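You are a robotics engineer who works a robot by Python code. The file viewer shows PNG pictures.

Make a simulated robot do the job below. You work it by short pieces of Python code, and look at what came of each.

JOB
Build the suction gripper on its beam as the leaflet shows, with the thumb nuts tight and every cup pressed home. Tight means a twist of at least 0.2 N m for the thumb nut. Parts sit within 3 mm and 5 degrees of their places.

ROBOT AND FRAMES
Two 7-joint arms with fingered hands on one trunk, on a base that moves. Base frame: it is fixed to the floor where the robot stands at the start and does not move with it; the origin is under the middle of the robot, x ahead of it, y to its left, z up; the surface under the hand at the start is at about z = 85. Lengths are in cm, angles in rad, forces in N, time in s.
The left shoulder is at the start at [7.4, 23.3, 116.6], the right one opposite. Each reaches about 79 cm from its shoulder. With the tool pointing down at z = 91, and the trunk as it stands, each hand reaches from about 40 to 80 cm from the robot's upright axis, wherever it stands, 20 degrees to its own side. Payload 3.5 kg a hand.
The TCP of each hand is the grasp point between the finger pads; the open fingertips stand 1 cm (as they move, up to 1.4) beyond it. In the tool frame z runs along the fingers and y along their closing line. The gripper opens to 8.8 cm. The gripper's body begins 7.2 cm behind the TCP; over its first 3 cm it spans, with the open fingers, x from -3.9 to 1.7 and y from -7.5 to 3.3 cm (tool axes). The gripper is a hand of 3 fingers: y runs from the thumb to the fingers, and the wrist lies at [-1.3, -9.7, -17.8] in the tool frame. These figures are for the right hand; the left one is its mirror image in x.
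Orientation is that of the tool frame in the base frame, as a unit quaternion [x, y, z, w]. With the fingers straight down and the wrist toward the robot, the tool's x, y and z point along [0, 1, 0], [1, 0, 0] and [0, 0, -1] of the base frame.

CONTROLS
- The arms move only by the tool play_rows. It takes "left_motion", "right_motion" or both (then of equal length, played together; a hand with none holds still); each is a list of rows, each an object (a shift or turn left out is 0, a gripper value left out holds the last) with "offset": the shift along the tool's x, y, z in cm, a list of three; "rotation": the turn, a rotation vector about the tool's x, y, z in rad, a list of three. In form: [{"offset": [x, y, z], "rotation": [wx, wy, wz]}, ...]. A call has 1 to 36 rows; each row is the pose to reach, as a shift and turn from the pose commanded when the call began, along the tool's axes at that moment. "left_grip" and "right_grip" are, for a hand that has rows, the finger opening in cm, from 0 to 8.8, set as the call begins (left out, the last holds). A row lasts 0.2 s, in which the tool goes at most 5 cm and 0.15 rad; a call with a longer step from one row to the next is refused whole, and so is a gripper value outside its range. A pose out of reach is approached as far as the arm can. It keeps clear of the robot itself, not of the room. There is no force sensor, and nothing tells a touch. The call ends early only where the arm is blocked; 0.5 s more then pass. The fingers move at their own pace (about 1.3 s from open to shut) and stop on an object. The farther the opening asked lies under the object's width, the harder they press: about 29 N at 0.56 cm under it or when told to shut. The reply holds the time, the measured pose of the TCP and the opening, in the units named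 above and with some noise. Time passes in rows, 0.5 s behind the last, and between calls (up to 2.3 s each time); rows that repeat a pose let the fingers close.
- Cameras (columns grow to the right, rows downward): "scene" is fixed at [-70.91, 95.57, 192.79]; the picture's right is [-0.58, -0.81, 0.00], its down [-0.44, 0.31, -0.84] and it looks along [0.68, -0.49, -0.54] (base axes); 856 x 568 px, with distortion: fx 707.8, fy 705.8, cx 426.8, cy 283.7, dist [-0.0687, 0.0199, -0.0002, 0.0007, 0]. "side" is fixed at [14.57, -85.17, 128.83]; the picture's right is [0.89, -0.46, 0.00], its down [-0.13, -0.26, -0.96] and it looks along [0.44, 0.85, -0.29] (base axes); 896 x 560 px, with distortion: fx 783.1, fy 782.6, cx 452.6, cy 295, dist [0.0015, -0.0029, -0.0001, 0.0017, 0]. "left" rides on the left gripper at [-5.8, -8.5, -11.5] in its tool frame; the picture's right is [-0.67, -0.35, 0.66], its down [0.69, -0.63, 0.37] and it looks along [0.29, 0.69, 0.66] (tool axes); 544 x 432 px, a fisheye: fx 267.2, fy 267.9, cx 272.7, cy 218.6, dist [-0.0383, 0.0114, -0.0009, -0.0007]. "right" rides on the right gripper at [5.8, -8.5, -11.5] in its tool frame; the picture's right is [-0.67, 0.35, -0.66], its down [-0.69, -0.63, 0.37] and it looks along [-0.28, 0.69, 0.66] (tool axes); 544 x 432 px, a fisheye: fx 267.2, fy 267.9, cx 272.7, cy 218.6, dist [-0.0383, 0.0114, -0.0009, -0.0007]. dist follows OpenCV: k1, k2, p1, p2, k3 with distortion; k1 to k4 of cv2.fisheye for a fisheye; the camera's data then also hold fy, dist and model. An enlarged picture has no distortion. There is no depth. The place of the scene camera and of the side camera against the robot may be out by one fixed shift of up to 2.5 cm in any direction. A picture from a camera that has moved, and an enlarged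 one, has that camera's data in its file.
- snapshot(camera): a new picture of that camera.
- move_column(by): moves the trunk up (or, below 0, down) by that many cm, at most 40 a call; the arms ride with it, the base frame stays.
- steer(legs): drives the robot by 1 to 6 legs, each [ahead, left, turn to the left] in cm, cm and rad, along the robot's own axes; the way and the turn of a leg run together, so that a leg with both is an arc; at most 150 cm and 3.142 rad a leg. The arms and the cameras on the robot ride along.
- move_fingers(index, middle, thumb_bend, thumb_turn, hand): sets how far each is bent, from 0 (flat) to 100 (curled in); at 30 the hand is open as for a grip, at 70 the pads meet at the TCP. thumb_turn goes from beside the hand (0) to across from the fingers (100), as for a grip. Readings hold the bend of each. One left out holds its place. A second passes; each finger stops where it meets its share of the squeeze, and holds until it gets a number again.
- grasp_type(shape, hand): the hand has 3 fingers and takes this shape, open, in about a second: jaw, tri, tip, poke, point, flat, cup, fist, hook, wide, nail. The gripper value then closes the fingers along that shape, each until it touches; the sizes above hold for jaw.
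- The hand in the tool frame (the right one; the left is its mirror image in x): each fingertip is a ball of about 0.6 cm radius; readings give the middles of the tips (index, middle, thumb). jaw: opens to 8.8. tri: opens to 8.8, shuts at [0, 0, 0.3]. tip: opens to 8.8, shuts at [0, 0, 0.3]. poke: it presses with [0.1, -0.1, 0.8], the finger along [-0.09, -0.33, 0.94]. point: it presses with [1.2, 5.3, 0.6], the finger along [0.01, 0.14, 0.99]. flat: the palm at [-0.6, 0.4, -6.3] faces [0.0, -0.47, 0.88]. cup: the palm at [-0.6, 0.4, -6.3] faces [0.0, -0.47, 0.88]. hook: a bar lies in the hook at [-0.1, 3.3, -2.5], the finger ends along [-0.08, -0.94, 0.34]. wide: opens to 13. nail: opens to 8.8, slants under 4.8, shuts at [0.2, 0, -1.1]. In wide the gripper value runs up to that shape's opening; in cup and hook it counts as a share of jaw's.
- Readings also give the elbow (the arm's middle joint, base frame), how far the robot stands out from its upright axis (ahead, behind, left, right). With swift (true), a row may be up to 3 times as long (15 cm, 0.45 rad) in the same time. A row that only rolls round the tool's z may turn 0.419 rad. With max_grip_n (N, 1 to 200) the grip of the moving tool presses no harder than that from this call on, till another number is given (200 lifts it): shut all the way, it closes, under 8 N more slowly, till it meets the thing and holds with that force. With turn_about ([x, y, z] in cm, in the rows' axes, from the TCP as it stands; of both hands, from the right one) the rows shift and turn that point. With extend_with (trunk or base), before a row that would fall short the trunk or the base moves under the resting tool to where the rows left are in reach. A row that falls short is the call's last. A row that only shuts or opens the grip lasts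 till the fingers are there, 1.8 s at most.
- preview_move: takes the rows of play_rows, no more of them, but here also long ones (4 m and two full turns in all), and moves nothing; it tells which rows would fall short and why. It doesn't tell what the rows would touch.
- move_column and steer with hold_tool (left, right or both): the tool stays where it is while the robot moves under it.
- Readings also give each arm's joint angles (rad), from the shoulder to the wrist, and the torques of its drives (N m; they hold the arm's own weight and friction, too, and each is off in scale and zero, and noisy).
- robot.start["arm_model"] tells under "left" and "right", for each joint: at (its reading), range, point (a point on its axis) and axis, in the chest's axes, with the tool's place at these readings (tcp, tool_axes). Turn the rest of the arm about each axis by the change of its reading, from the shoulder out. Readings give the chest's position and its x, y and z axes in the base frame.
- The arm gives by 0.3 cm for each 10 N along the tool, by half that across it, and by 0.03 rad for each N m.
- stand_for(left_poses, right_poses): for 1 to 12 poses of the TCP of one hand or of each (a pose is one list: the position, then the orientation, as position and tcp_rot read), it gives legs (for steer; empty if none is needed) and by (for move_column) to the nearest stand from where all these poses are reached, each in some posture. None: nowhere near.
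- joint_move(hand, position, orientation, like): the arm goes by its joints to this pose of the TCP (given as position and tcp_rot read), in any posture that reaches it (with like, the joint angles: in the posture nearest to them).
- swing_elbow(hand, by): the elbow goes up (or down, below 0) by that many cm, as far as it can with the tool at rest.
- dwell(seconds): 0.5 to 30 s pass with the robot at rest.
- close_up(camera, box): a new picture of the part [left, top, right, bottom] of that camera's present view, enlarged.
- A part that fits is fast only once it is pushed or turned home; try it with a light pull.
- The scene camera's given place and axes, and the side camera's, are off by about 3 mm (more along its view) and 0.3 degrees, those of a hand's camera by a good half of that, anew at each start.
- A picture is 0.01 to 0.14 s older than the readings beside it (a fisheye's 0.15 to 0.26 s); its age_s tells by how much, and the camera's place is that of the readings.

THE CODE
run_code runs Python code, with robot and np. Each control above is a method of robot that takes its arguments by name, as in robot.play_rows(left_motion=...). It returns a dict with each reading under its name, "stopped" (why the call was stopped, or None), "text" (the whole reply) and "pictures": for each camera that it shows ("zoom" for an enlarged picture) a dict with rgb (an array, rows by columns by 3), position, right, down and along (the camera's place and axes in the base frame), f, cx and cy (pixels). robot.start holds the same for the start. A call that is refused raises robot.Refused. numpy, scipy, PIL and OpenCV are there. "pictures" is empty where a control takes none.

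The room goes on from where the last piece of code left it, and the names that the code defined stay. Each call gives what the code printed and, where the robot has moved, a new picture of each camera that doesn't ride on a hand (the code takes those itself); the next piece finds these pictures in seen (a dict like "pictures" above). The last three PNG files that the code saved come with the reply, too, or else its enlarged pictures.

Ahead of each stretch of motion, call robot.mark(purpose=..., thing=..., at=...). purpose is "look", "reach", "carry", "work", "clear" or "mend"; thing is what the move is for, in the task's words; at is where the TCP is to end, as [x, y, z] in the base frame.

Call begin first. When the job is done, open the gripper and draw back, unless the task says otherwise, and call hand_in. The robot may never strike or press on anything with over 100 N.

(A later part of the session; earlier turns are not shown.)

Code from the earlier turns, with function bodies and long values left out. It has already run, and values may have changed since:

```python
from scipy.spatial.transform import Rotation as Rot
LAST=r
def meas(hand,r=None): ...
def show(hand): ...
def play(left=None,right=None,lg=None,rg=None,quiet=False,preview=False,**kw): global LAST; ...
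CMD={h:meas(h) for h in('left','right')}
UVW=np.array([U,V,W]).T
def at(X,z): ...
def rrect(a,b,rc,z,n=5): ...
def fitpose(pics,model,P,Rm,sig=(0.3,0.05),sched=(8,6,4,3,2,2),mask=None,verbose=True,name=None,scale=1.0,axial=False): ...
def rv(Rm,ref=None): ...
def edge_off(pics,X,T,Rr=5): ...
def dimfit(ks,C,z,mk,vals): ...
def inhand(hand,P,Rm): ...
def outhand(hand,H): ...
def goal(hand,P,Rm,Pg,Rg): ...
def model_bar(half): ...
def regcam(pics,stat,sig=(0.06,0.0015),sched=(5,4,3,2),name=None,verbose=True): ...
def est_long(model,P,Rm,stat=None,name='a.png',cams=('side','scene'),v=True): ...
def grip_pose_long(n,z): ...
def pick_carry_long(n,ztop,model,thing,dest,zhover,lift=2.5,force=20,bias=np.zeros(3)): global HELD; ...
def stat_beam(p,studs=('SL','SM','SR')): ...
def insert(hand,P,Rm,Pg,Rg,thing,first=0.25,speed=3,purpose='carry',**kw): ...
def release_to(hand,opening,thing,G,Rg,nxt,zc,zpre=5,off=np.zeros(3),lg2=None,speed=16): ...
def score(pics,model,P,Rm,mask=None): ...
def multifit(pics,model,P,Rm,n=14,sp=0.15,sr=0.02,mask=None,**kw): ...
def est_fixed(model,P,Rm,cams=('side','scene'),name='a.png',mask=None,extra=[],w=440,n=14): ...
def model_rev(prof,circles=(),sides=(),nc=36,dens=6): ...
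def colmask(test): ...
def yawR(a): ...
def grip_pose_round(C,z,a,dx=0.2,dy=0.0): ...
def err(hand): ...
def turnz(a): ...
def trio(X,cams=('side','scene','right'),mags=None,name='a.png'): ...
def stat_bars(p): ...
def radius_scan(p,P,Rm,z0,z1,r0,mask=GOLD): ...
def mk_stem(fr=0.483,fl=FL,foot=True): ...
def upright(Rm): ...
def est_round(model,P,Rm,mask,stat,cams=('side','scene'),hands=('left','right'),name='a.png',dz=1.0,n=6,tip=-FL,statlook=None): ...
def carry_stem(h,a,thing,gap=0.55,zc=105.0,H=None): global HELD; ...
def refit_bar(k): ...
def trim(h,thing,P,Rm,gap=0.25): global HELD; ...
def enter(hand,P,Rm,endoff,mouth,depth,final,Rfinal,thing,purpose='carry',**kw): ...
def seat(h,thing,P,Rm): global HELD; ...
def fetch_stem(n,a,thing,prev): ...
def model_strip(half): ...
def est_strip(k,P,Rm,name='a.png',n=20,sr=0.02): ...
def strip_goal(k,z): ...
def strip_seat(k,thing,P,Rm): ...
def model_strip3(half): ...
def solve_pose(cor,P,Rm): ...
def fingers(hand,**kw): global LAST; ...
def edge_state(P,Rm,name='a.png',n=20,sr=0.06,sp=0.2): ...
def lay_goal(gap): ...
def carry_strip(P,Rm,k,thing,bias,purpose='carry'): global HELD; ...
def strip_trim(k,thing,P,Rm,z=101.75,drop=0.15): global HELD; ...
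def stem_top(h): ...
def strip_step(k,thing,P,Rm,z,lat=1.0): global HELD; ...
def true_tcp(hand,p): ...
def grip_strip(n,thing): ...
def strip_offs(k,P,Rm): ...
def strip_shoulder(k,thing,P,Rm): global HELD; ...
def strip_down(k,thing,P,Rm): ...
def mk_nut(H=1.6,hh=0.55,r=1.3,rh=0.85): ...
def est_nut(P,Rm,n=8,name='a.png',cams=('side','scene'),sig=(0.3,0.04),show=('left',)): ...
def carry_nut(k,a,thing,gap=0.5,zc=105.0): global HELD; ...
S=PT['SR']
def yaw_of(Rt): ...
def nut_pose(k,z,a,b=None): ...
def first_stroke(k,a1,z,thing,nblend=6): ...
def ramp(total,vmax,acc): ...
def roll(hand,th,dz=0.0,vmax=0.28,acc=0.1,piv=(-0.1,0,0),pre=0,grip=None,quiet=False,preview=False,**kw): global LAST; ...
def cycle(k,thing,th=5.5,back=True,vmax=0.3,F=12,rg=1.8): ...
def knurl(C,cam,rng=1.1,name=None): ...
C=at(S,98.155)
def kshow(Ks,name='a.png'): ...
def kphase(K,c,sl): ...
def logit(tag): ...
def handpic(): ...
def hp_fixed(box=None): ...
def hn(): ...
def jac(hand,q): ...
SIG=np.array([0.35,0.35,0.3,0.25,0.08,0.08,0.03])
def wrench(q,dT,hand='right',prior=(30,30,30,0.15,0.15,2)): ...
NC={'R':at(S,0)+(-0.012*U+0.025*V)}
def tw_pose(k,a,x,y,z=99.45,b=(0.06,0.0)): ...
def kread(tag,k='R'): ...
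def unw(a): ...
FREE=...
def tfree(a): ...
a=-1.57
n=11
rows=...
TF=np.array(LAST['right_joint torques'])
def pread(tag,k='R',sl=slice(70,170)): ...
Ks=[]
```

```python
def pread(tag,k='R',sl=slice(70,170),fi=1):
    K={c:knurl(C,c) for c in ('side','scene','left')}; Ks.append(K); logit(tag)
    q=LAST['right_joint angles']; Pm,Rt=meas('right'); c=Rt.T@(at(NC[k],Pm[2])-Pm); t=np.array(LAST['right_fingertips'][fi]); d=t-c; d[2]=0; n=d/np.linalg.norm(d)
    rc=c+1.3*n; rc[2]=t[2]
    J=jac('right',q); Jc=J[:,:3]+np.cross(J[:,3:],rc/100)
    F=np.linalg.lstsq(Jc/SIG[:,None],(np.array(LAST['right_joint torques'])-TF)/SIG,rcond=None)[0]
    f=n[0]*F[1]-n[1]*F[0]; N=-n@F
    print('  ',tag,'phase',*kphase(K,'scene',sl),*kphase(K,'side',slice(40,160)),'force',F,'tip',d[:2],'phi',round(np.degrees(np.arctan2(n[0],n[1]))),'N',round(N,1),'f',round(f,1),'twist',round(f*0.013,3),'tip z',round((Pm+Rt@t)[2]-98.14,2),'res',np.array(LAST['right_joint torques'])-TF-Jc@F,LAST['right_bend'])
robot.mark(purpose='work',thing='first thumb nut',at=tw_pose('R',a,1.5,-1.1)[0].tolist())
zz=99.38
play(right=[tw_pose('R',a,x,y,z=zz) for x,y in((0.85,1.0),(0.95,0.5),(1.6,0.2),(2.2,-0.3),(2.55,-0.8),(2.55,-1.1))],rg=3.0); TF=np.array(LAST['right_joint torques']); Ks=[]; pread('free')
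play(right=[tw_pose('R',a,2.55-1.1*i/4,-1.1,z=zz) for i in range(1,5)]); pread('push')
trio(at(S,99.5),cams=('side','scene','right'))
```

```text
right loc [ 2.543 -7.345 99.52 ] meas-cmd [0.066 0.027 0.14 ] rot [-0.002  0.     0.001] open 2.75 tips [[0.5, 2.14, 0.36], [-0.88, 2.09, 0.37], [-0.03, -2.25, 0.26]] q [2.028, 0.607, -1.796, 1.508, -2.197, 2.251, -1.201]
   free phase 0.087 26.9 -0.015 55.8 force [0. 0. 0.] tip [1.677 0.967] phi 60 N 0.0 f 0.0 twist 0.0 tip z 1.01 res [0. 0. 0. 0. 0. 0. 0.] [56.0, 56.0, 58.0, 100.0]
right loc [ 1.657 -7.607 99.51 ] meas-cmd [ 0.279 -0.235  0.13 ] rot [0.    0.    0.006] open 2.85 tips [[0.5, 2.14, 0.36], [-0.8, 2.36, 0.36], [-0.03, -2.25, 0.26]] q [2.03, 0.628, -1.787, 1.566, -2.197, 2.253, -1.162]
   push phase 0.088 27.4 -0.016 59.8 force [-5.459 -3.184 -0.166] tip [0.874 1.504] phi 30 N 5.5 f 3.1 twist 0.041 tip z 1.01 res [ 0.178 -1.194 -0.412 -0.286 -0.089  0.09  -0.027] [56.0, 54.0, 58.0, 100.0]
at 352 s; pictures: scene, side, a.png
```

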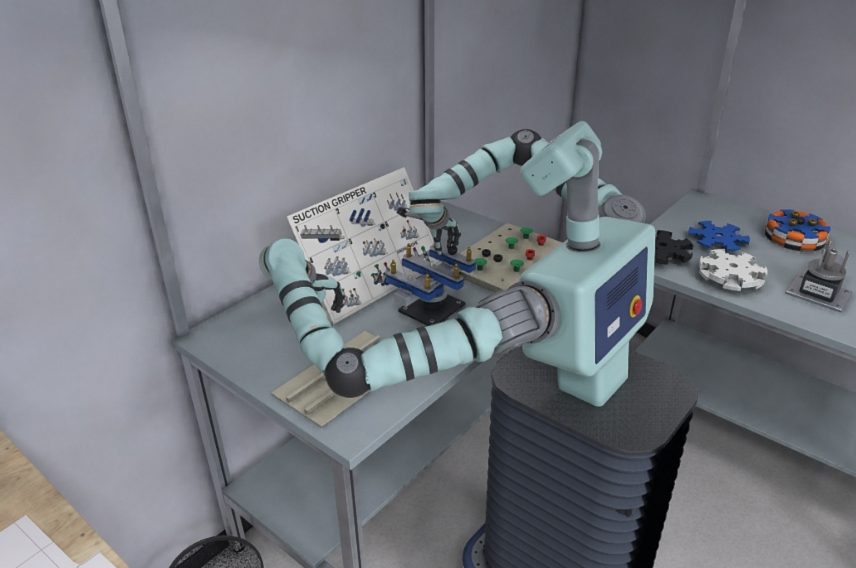

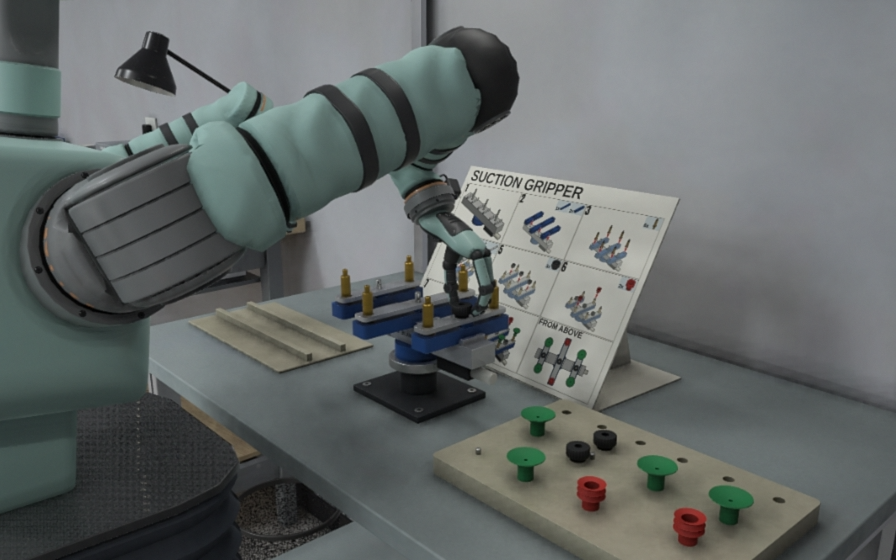

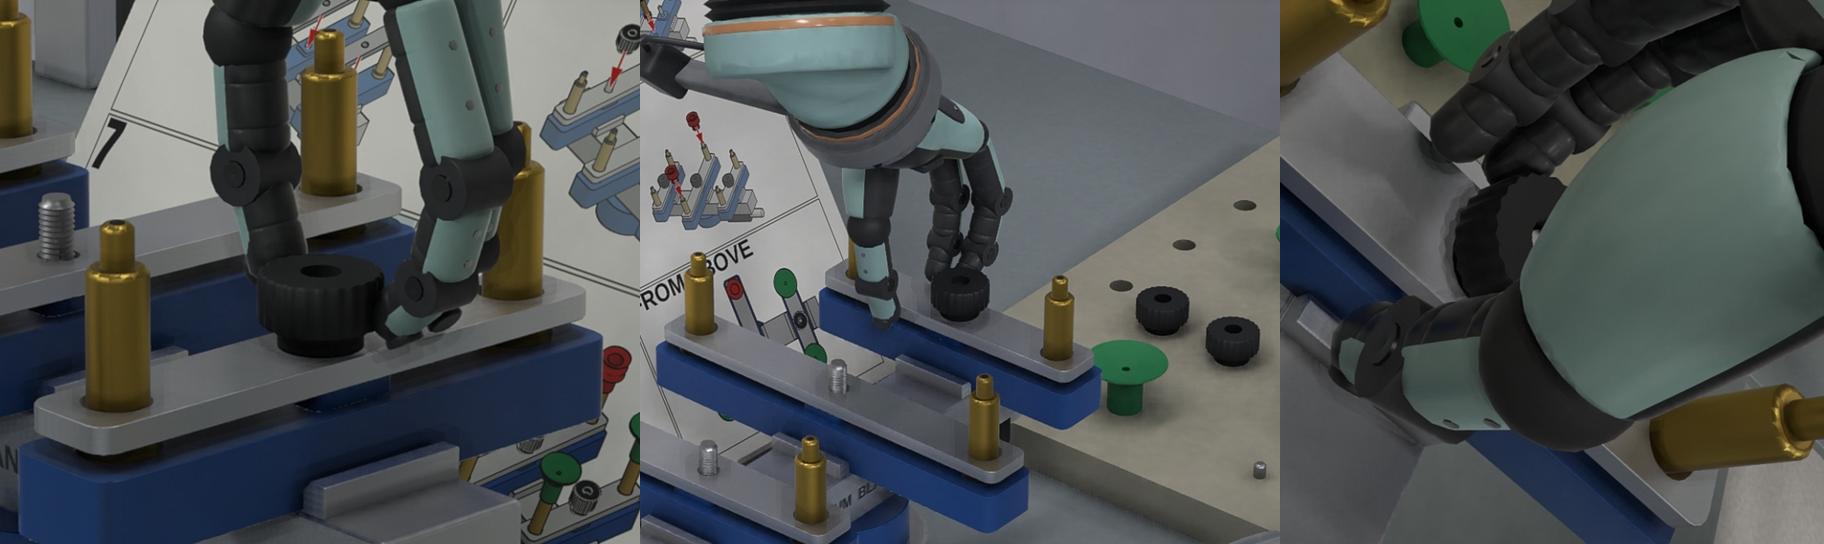

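```python
robot.mark(purpose='work',thing='first thumb nut',at=tw_pose('R',a,1.0,-1.85)[0].tolist())
rows=[tw_pose('R',a,x,y,z=zz) for x,y in((2.0,-0.95),(2.7,-1.05),(2.75,-1.35),(2.45,-1.4))]+[tw_pose('R',a,2.45-1.5*i/4,-1.4-0.35*1.5*i/4,z=zz) for i in range(1,5)]
play(right=rows); pread('push'); print(LAST['right_joint torques'])
trio(at(S,99.5),cams=('side','scene','right'))
```

```text
right loc [ 1.762 -6.817 99.38 ] meas-cmd [ 0.885 -0.27   0.   ] rot [-0.003 -0.01   0.018] open 2.97 tips [[0.5, 2.14, 0.36], [-0.48, 2.68, 0.41], [-0.03, -2.25, 0.26]] q [2.04, 0.609, -1.784, 1.569, -2.194, 2.25, -1.148]
   push phase 0.089 28.6 -0.018 59.3 force [-22.154  -3.958   2.223] tip [1.324 1.057] phi 51 N 19.8 f 10.7 twist 0.14 tip z 0.83 res [-0.075 -0.217  0.118  0.35  -0.102  0.036 -0.049] [56.0, 51.0, 58.0, 100.0]
[9.99, 0.37, 5.62, 2.78, 4.51, 3.32, -0.31]
at 354 s; pictures: scene, side, a.png
```

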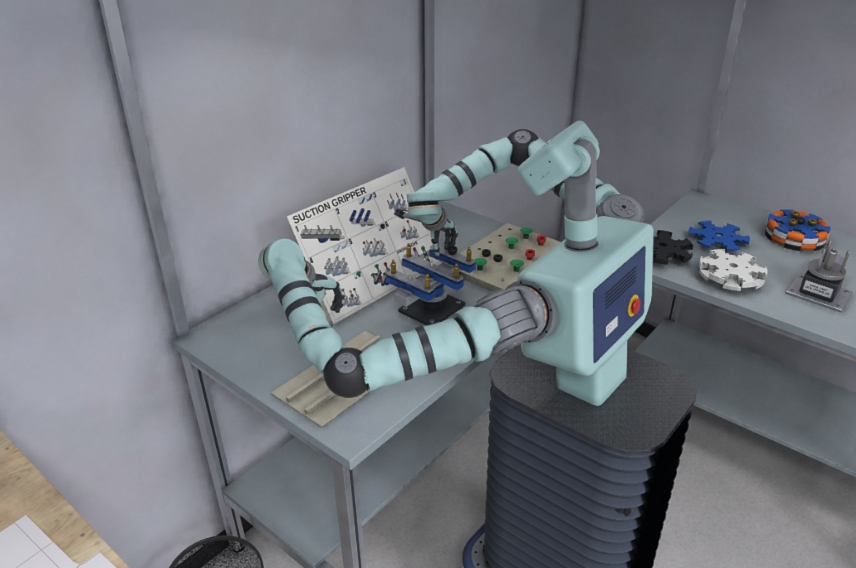

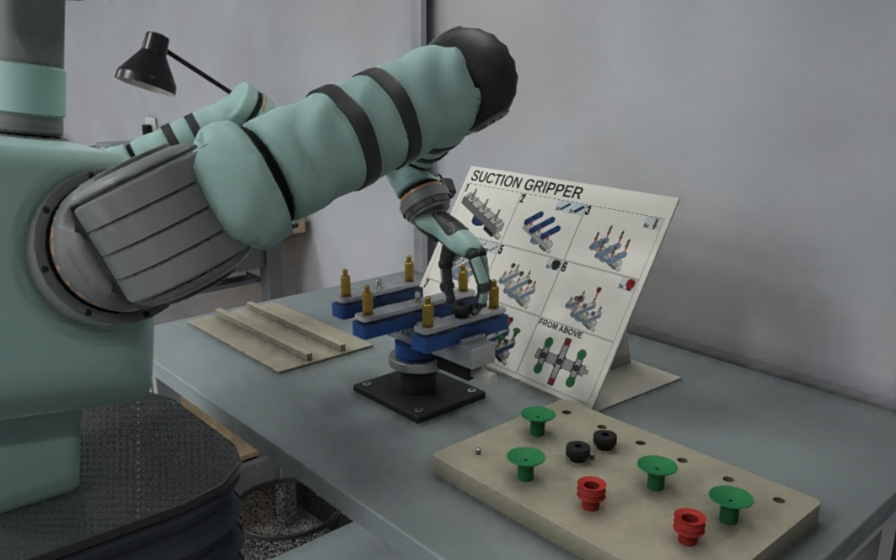

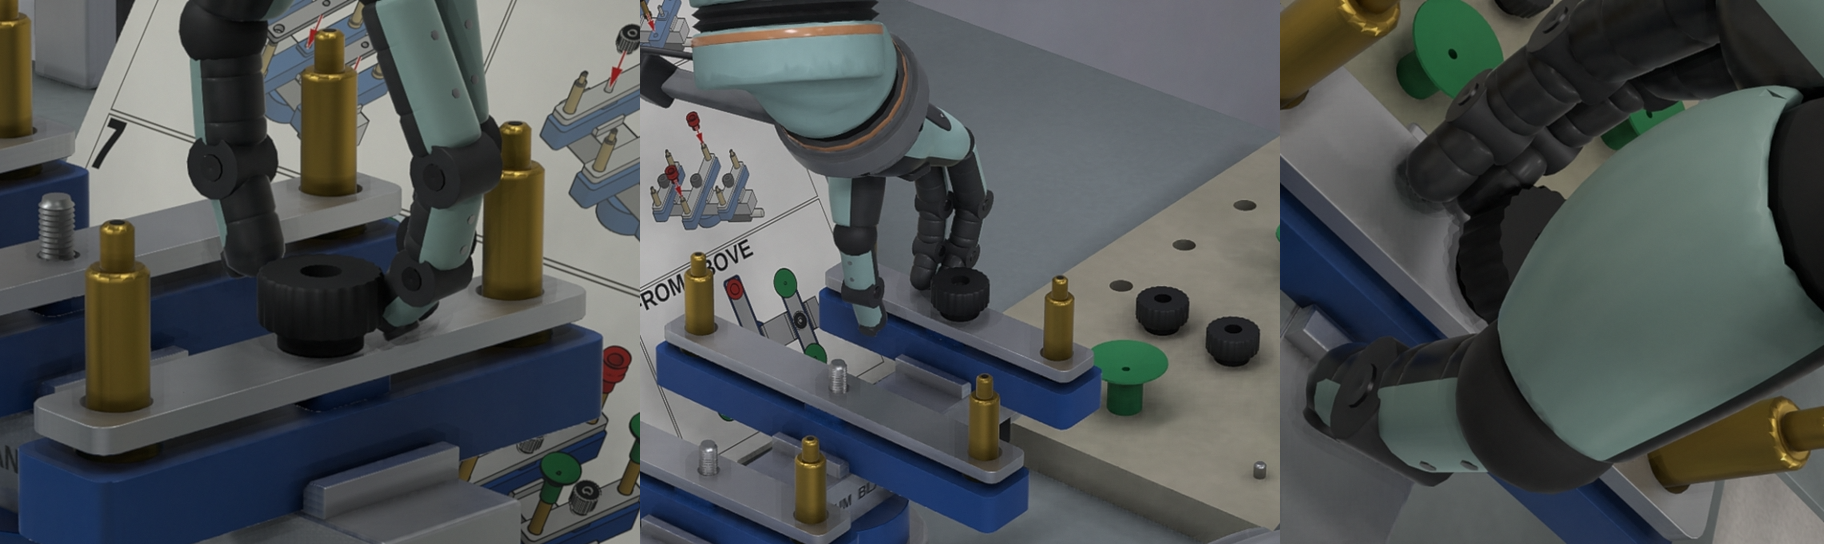

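```python
robot.mark(purpose='work',thing='first thumb nut',at=tw_pose('R',a,0.2,-2.5)[0].tolist())
play(right=[tw_pose('R',a,0.95-0.75*i/3,-1.925-0.6*i/3,z=zz+0.25*i/3) for i in range(1,4)]); pread('push'); print(LAST['right_joint torques'])
trio(at(S,99.5),cams=('side','scene','right'))
```

```text
right loc [ 1.75  -6.432 99.58 ] meas-cmd [ 1.624 -0.483 -0.05 ] rot [ 0.    -0.014  0.036] open 2.99 tips [[0.5, 2.14, 0.36], [-0.62, 2.83, 0.53], [-0.03, -2.25, 0.26]] q [2.051, 0.611, -1.777, 1.595, -2.196, 2.25, -1.134]
   push phase 0.088 29.1 -0.021 56.8 force [-36.456 -11.337  -0.32 ] tip [1.215 0.854] phi 55 N 36.3 f 11.7 twist 0.152 tip z 0.9 res [-0.494 -0.154  0.507  0.247 -0.126  0.077 -0.035] [56.0, 49.0, 58.0, 100.0]
[9.39, -3.26, 8.55, 6.0, 7.8, 5.37, -0.44]
at 355 s; pictures: scene, side, a.png
```

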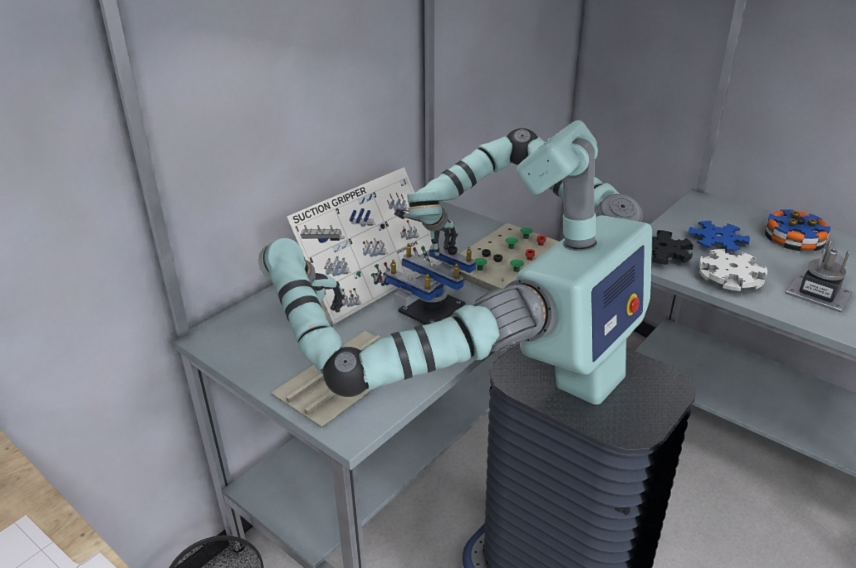

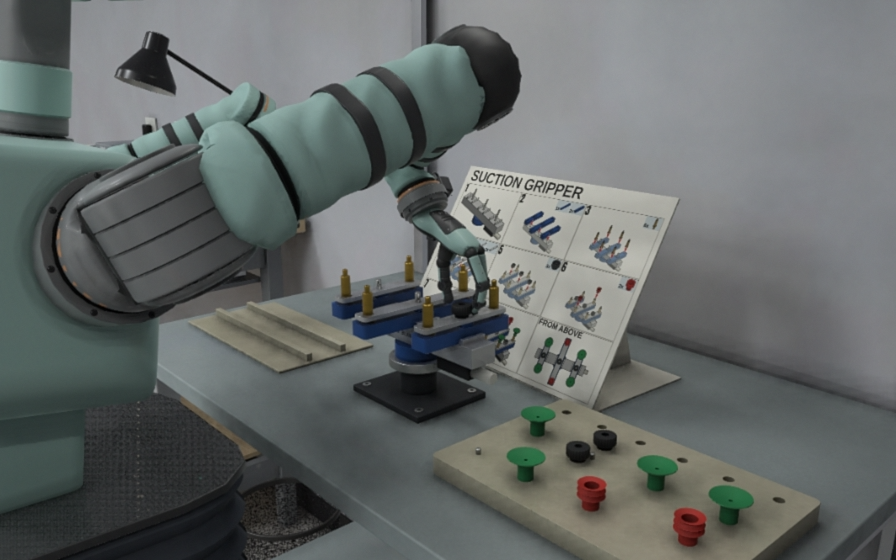

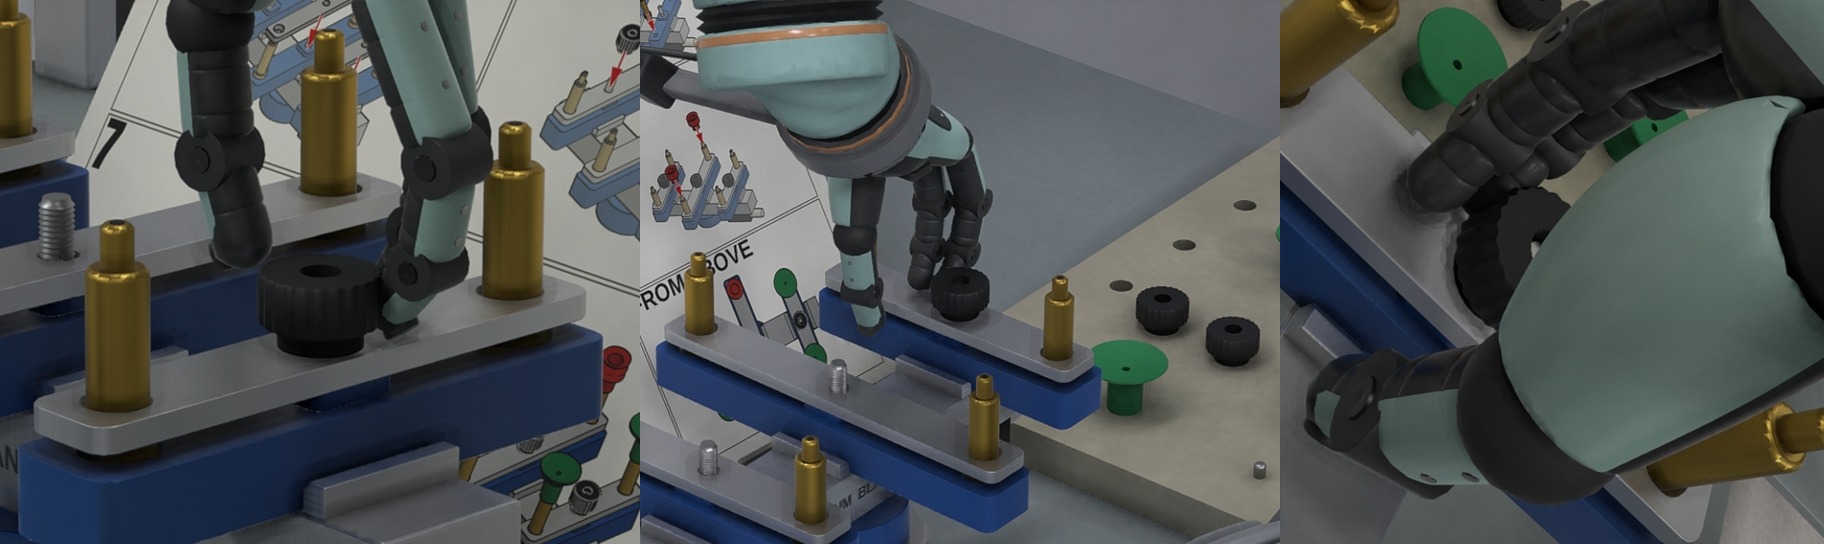

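```python
robot.mark(purpose='work',thing='first thumb nut',at=tw_pose('R',a,-0.1,-2.1)[0].tolist())
play(right=[tw_pose('R',a,0.2-0.3*i/2,-2.525+0.42*i/2,z=zz+0.25) for i in range(1,3)]); pread('push'); print(LAST['right_joint torques'])
trio(at(S,99.5),cams=('side','scene','right'))
```

```text
right loc [ 2.269 -7.562 99.59 ] meas-cmd [0. 0. 0.] rot [0. 0. 0.] open 2.67 tips [[0.5, 2.14, 0.36], [-1.17, 1.69, 0.27], [-0.03, -2.25, 0.26]] q [2.049, 0.632, -1.791, 1.611, -2.217, 2.217, -1.14]
!! clock: 356.3
left_position: [47.5, 40.04, 102.93]
left_tcp_rot: [0.992, 0.129, 0.0, -0.001]
left_opening: 3.61
left_shape: jaw
left_bend: [54.0, 54.0, 54.0, 100.0]
left_fingertips: [[-0.51, 2.45, 0.31], [0.89, 2.38, 0.35], [-0.03, -2.41, 0.18]]
left_joint angles: [0.885, 1.213, -0.283, 1.578, 2.648, -2.075, -0.316]
left_joint torques: [11.1, 8.35, 5.58, -0.59, 0.3, 0.31, 0.11]
left_elbow: [18.61, 50.36, 110.23]
right_position: [60.64, -1.35, 99.59]
right_tcp_rot: [0.987, 0.162, 0.019, -0.001]
right_opening: 2.67
right_shape: jaw
right_bend: [56.0, 61.0, 58.0, 100.0]
right_fingertips: [[0.5, 2.14, 0.36], [-1.17, 1.69, 0.27], [-0.03, -2.25, 0.26]]
right_joint angles: [2.049, 0.632, -1.791, 1.611, -2.217, 2.217, -1.14]
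right_joint torques: [12.38, -5.66, 10.73, 6.14, 7.53, 4.7, -0.67]
right_elbow: [49.94, -19.31, 127.84]
right joints allow a turn about the tool's z of: [4.189, -2.443]
trunk travel left (down, up): [-22.6, 22.9]
robot x, y, heading: [9.05, -3.02, 0.257]
stands out: [56.9, 26.1, 55.9, 33.2]
chest position: [11.38, -2.56, 114.86]
chest axes: [[0.9562, 0.2515, -0.1496], [-0.254, 0.9672, 0.0028], [0.1454, 0.0354, 0.9887]]
stopped in row 2 (right hand): the arm was blocked; the commanded pose is now the measured one
   push phase 0.085 25.4 -0.021 59.9 force [-35.417 -18.549  -5.563] tip [1.164 0.933] phi 51 N 39.2 f 7.7 twist 0.1 tip z 1.14 res [-0.216 -1.182  0.096  0.202 -0.212  0.13  -0.055] [56.0, 61.0, 58.0, 100.0]
[12.38, -5.66, 10.73, 6.14, 7.53, 4.7, -0.67]
at 356 s; pictures: scene, side, a.png
```

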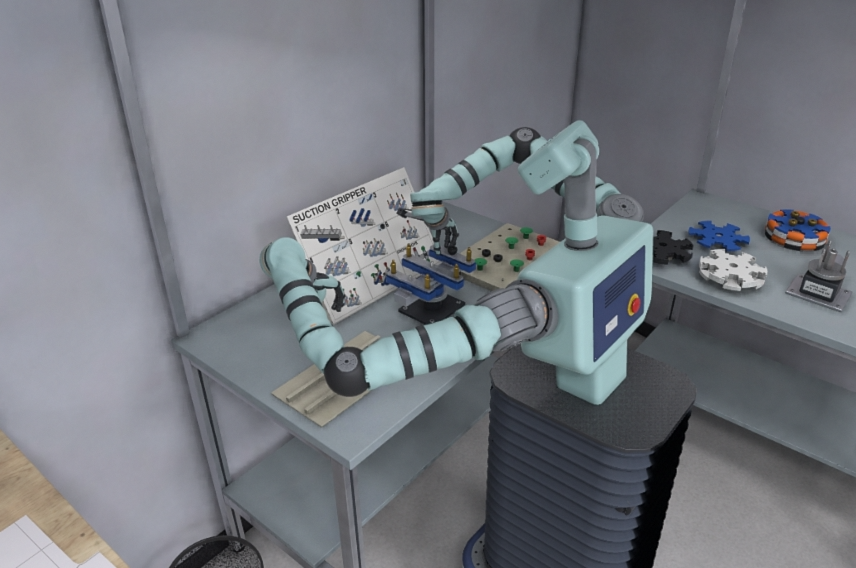

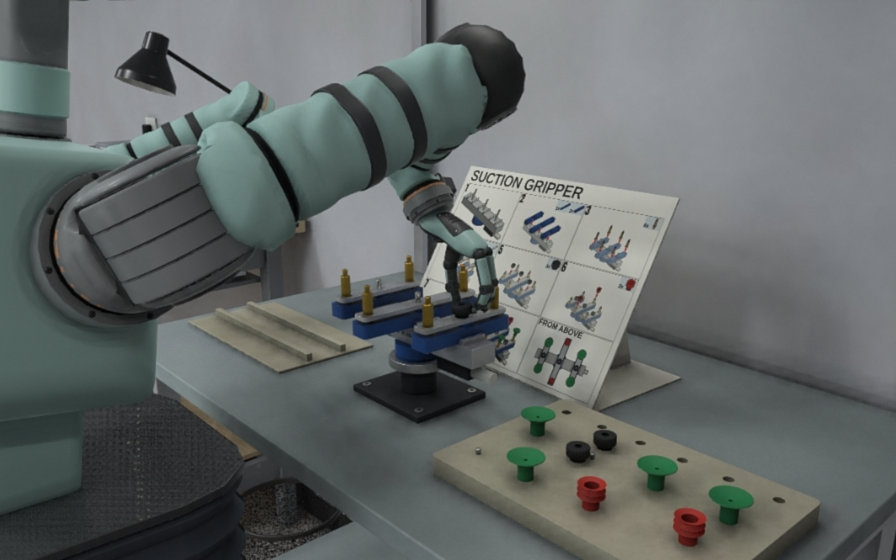

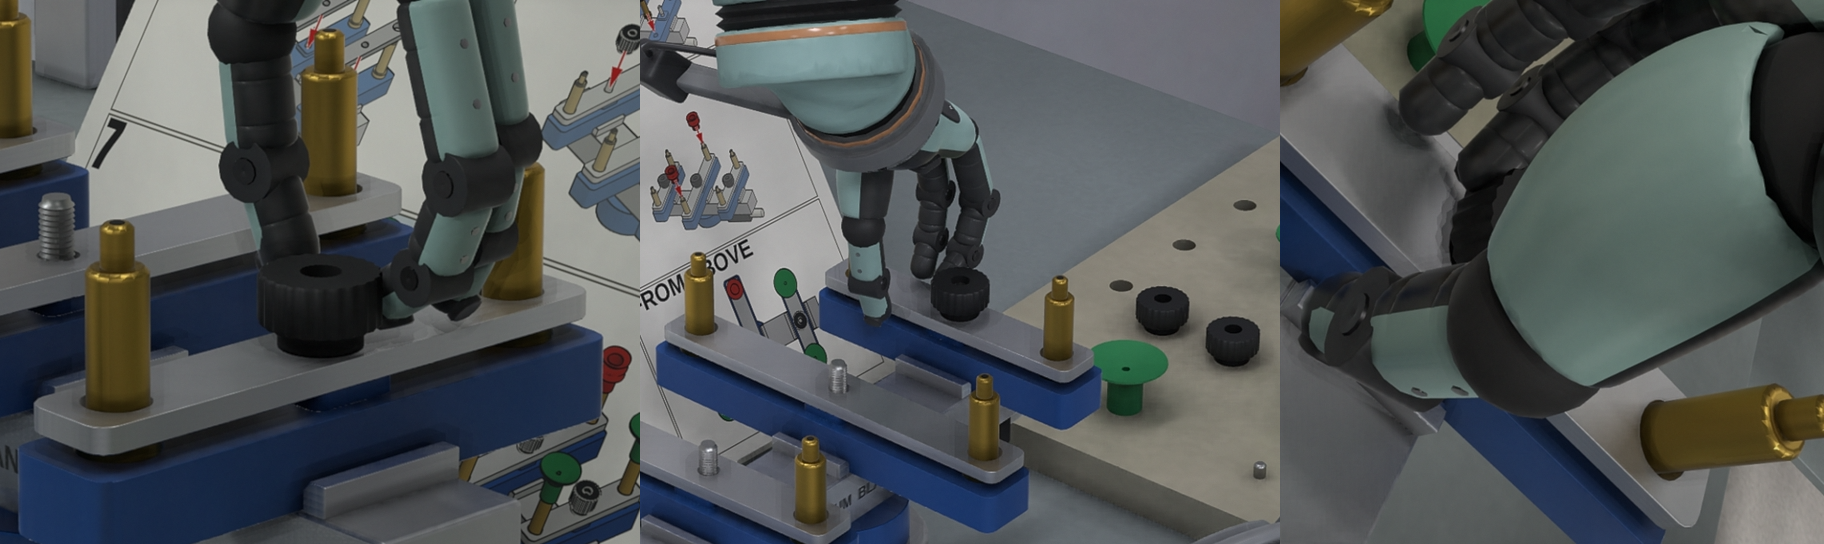

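```python
robot.mark(purpose='mend',thing='first thumb nut',at=tw_pose('R',a,0.4,0)[0].tolist())
c,Rc=CMD['right']
rows=[(c+Rc@np.array([0.3,0.1,0]),Rc),tw_pose('R',a,2.6,-0.6,z=99.45),tw_pose('R',a,2.2,-0.1,z=99.42),tw_pose('R',a,1.4,0.2,z=99.4),tw_pose('R',a,0.7,0.1,z=99.4),tw_pose('R',a,0.4,0,z=99.4)]
play(right=rows[:2],rg=3.3); print(LAST['right_joint torques'],LAST['chest position'],TF)
```

```text
right loc [ 2.399 -7.813 99.31 ] meas-cmd [-0.129  0.058 -0.14 ] rot [ 0.002 -0.    -0.011] open 2.82 tips [[0.52, 2.23, 0.46], [-1.1, 1.54, 0.09], [0.01, -2.28, 0.3]] q [2.04, 0.62, -1.798, 1.546, -2.178, 2.246, -1.157]
[13.34, -2.72, 9.62, 3.7, 5.86, 3.77, -0.53] [11.26, -2.42, 114.85] [13.58  5.07  4.61 -3.06 -0.22 -0.03  0.04]
at 357 s; pictures: scene, side
```

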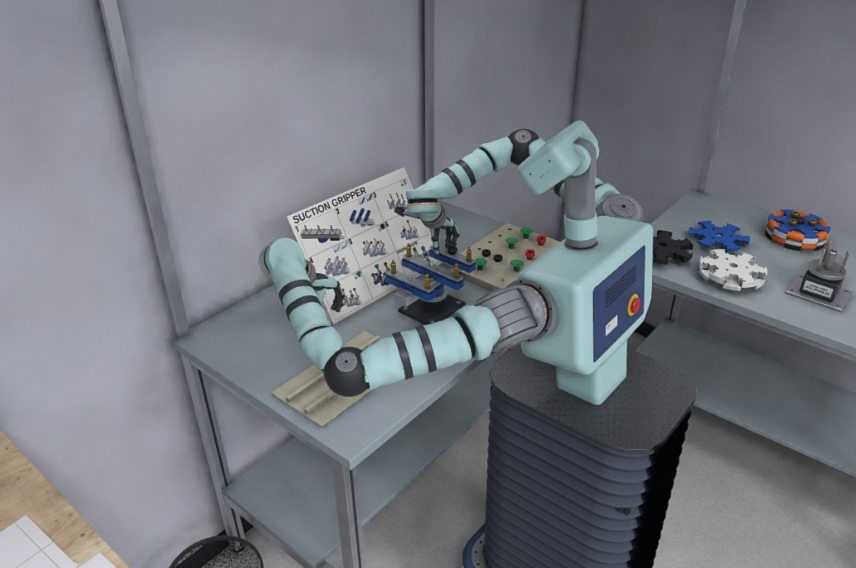

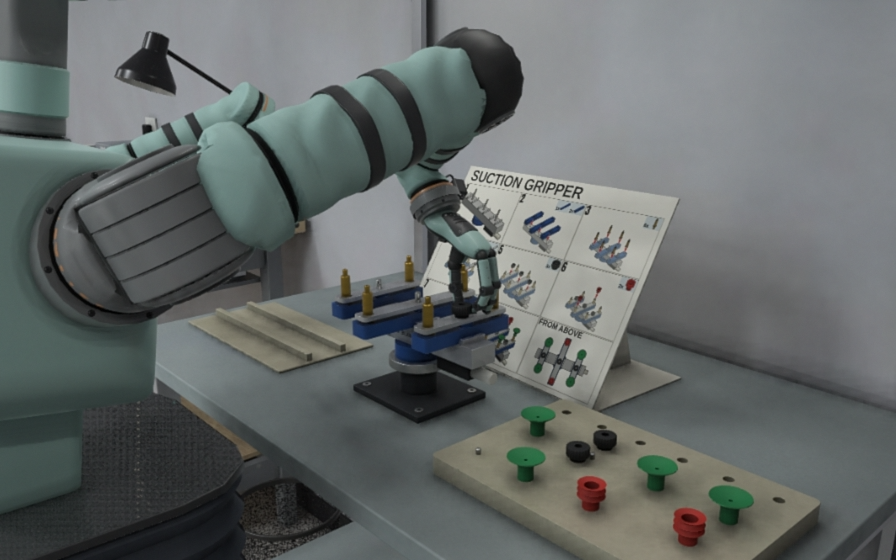

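```python
c,Rc=CMD['right']
play(right=[(c+Rc@np.array([1.35,0.55,0])*i/3,Rc) for i in (1,2,3)]); print(LAST['right_joint torques'],LAST['chest position'],TF)
trio(at(S,99.5),cams=('side','scene','right'))
```

```text
right loc [ 2.793 -7.535 99.58 ] meas-cmd [-1.086  0.885  0.13 ] rot [ 0.002  0.014 -0.025] open 2.79 tips [[0.52, 2.23, 0.46], [-1.26, 1.57, 0.21], [0.01, -2.28, 0.3]] q [2.037, 0.606, -1.815, 1.482, -2.164, 2.241, -1.204]
[13.91, 3.71, 4.81, -3.29, 0.06, 0.2, -0.05] [10.52, -2.5, 114.92] [13.58  5.07  4.61 -3.06 -0.22 -0.03  0.04]
at 358 s; pictures: scene, side, a.png
```

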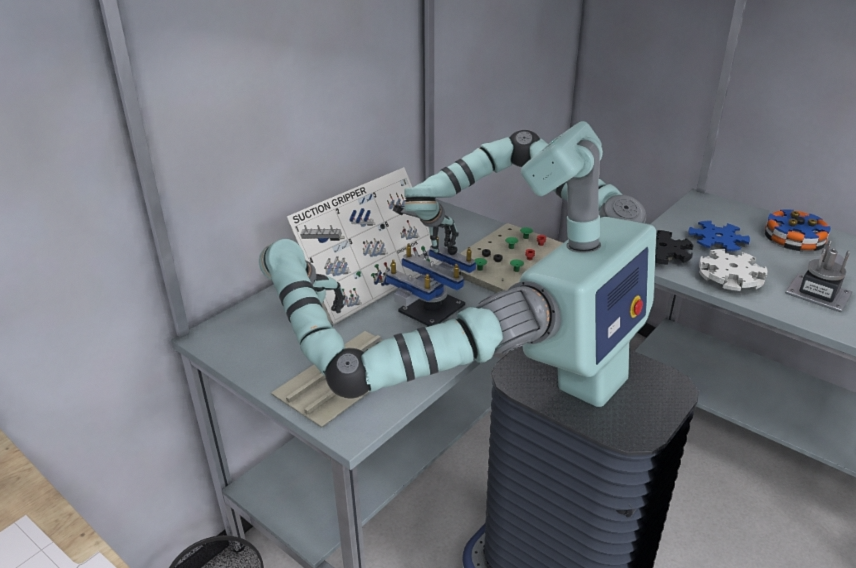

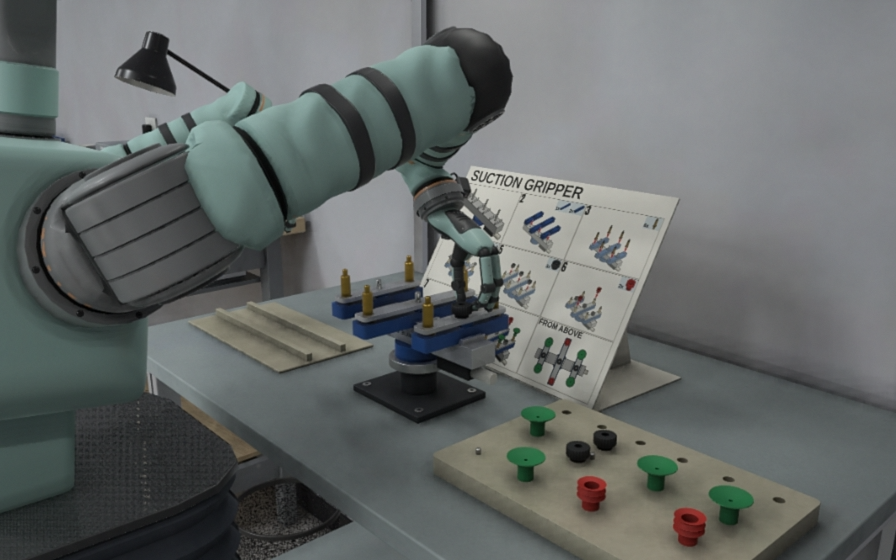

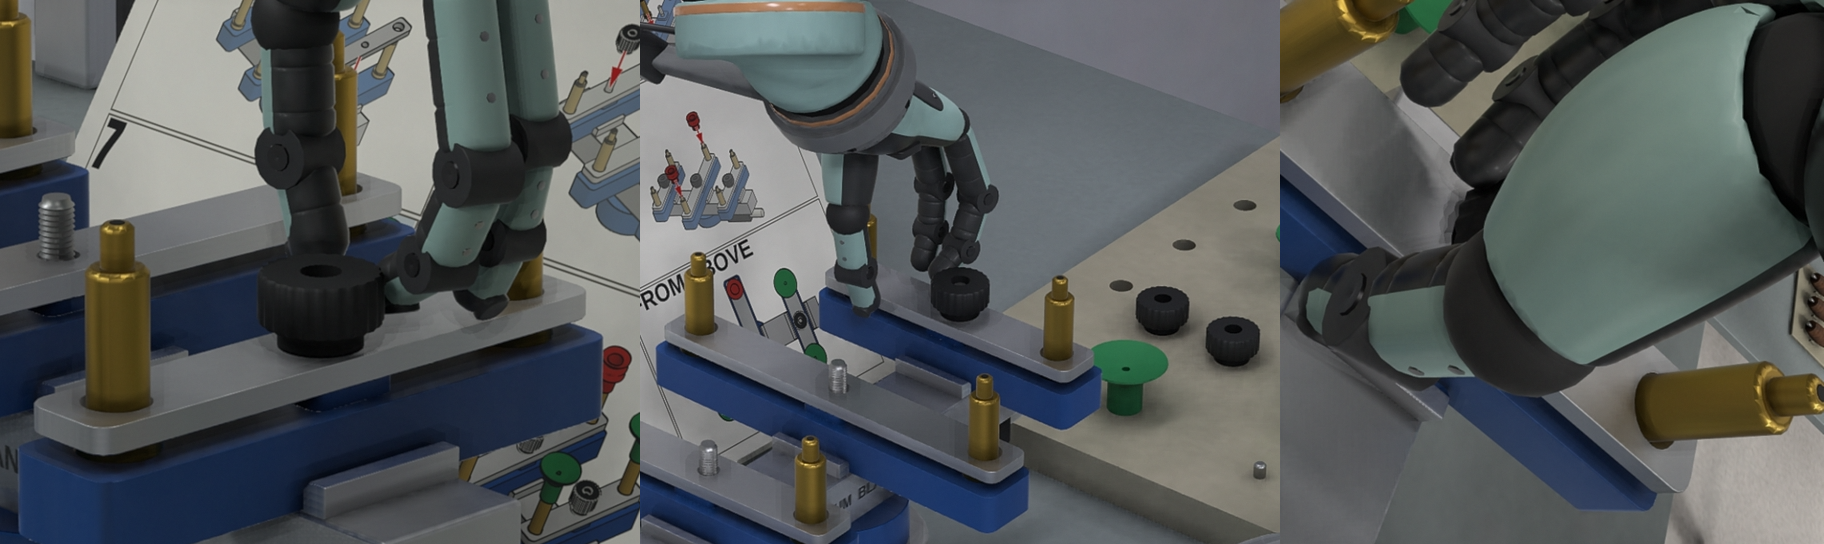

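```python
Pm,Rt=meas('right'); Pc,Rc=CMD['right']
OFF=[Pm-Pc-np.array([0.06,0,0.1]),Rt@Rc.T]
def o(p): return (p[0]-OFF[0],OFF[1].T@p[1])
rows=[o(tw_pose('R',a,x,y,z=z)) for x,y,z in((2.85,-0.7,99.48),(2.7,-0.2,99.45),(2.1,0.15,99.42),(1.3,0.15,99.4),(0.7,0.05,99.4),(0.4,0,99.4))]
play(right=rows,rg=3.8); print(LAST['right_joint torques'],LAST['chest position'])
print((meas('right')[0]-at(NC['R'],0))@UVW, Rot.from_matrix(meas('right')[1]@yawR(a).T).as_rotvec())
```

```text
right loc [ 0.325 -8.496 99.48 ] meas-cmd [-1.147  0.878  0.11 ] rot [ 0.002  0.014 -0.031] open 3.51 tips [[0.52, 2.47, 0.43], [-0.9, 2.47, 0.28], [-0.01, -2.61, 0.3]] q [2.039, 0.67, -1.796, 1.641, -2.169, 2.236, -1.114]
[13.56, 4.51, 4.37, -3.1, -0.14, 0.03, -0.03] [10.54, -2.49, 114.92]
[ 0.337 -0.023 99.48 ] [ 0.     0.    -0.007]
at 360 s; pictures: scene, side
```

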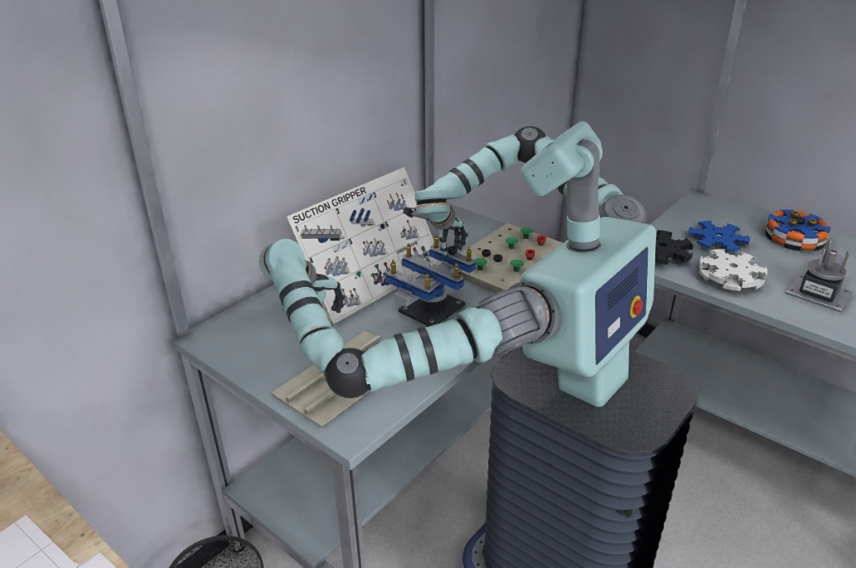

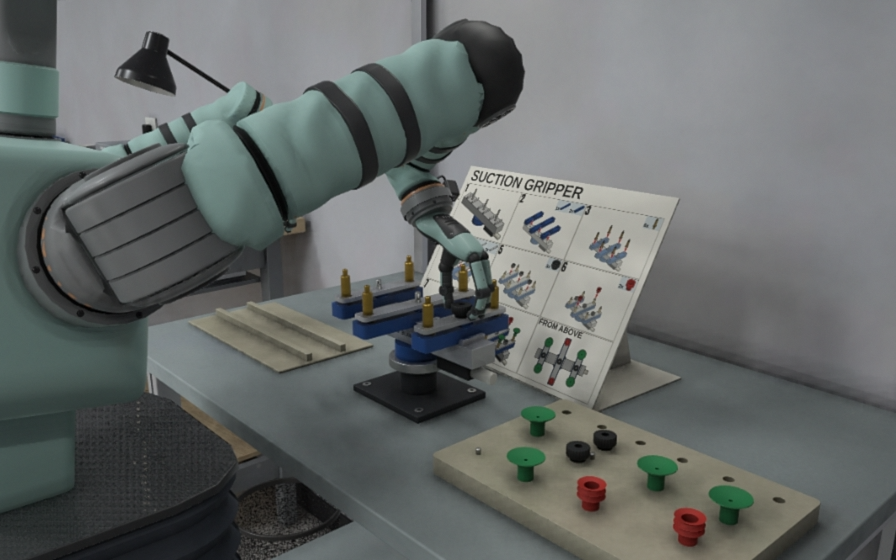

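```python
Pc,Rc=CMD['right']
off=UVW@np.array([-1.13-0.07,0.88-0.0,0.11-0.13]); dR=Rot.from_rotvec([0.002,0.014-0.001,-0.029-0.003]).as_matrix()
CMD['right']=(Pc+off,dR@Rc); show('right')
TF=np.array(LAST['right_joint torques']); TF[6]=0.01
def kread(tag,k='R',sl=slice(70,170),sl2=slice(40,160)):
    K={c:knurl(C,c) for c in ('side','scene','left')}; Ks.append(K); logit(tag)
    w,sd,res=wrench(LAST['right_joint angles'],np.array(LAST['right_joint torques'])-TF,prior=(30,30,30,0.12,0.06,2))
    Pm,Rt=meas('right'); r=Rt.T@(at(NC[k],Pm[2])-Pm); t=np.array(LAST['right_fingertips'])-r
    print('  ',tag,'phase',*kphase(K,'scene',sl),*kphase(K,'side',sl2),'wrench',w,'twist',round(w[5]-(r[0]*w[1]-r[1]*w[0])/100,3),'nut in hand',r[:2],'trailing deg',np.round(np.degrees(np.arctan(t[:,0]/t[:,1]))),LAST['right_joint torques'])
Ks=[]; kread('free')
robot.mark(purpose='work',thing='first thumb nut',at=tw_pose('R',a,0,0)[0].tolist())
play(right=[tw_pose('R',a,0.4,0,z=99.4)]*5,rg=0,max_grip_n=200); kread('grip')
play(right=[tw_pose('R',a,0.15,-0.5,z=99.4),tw_pose('R',a,-0.2,-0.8,z=99.4),tw_pose('R',a,-0.5,-0.9,z=99.4)]); kread('drag')
kshow(Ks,'c.png'); trio(at(S,99.5),cams=('side','scene','right'))
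```

```text
right loc [ 0.325 -8.496 99.48 ] meas-cmd [ 0.053 -0.002  0.13 ] rot [-0.003  0.002  0.001] open 3.51 tips [[0.52, 2.47, 0.43], [-0.9, 2.47, 0.28], [-0.01, -2.61, 0.3]] q [2.039, 0.67, -1.796, 1.641, -2.169, 2.236, -1.114]
   free phase 0.089 29.0 -0.019 62.8 wrench [-0.124  0.165 -0.126  0.003 -0.004 -0.044] twist -0.043 nut in hand [-0.337 -0.021] trailing deg [ 19. -13.  -7.] [13.56, 4.51, 4.37, -3.1, -0.14, 0.03, -0.03]
right loc [ 0.506 -8.399 99.62 ] meas-cmd [0.178 0.074 0.22 ] rot [-0.002  0.002 -0.001] open 1.5 tips [[0.43, 1.25, 0.29], [-1.01, 1.58, 0.31], [0.32, -1.37, 0.14]] q [2.042, 0.672, -1.798, 1.639, -2.171, 2.232, -1.121]
   grip phase 0.093 27.9 -0.027 105.1 wrench [-5.253  0.262 -1.536 -0.032  0.035 -0.036] twist -0.039 nut in hand [-0.518  0.074] trailing deg [ 39. -18. -30.] [13.29, 4.21, 4.93, -1.45, 0.67, 0.83, -0.13]
right loc [ 0.244 -8.019 99.48 ] meas-cmd [ 0.817 -0.446  0.08 ] rot [-0.004 -0.003  0.001] open 1.5 tips [[0.71, 1.62, 0.37], [-0.97, 1.79, 0.31], [0.56, -0.99, 0.1]] q [2.051, 0.658, -1.792, 1.656, -2.169, 2.243, -1.096]
   drag phase 0.09 27.1 0.008 85.3 wrench [-20.118 -12.4     1.313  -0.091   0.02    0.12 ] twist -0.003 nut in hand [-0.257  0.453] trailing deg [ 40. -28. -30.] [11.98, -2.65, 8.01, 2.57, 4.31, 1.96, -0.61]
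at 362 s; pictures: scene, side, c.png, a.png
```

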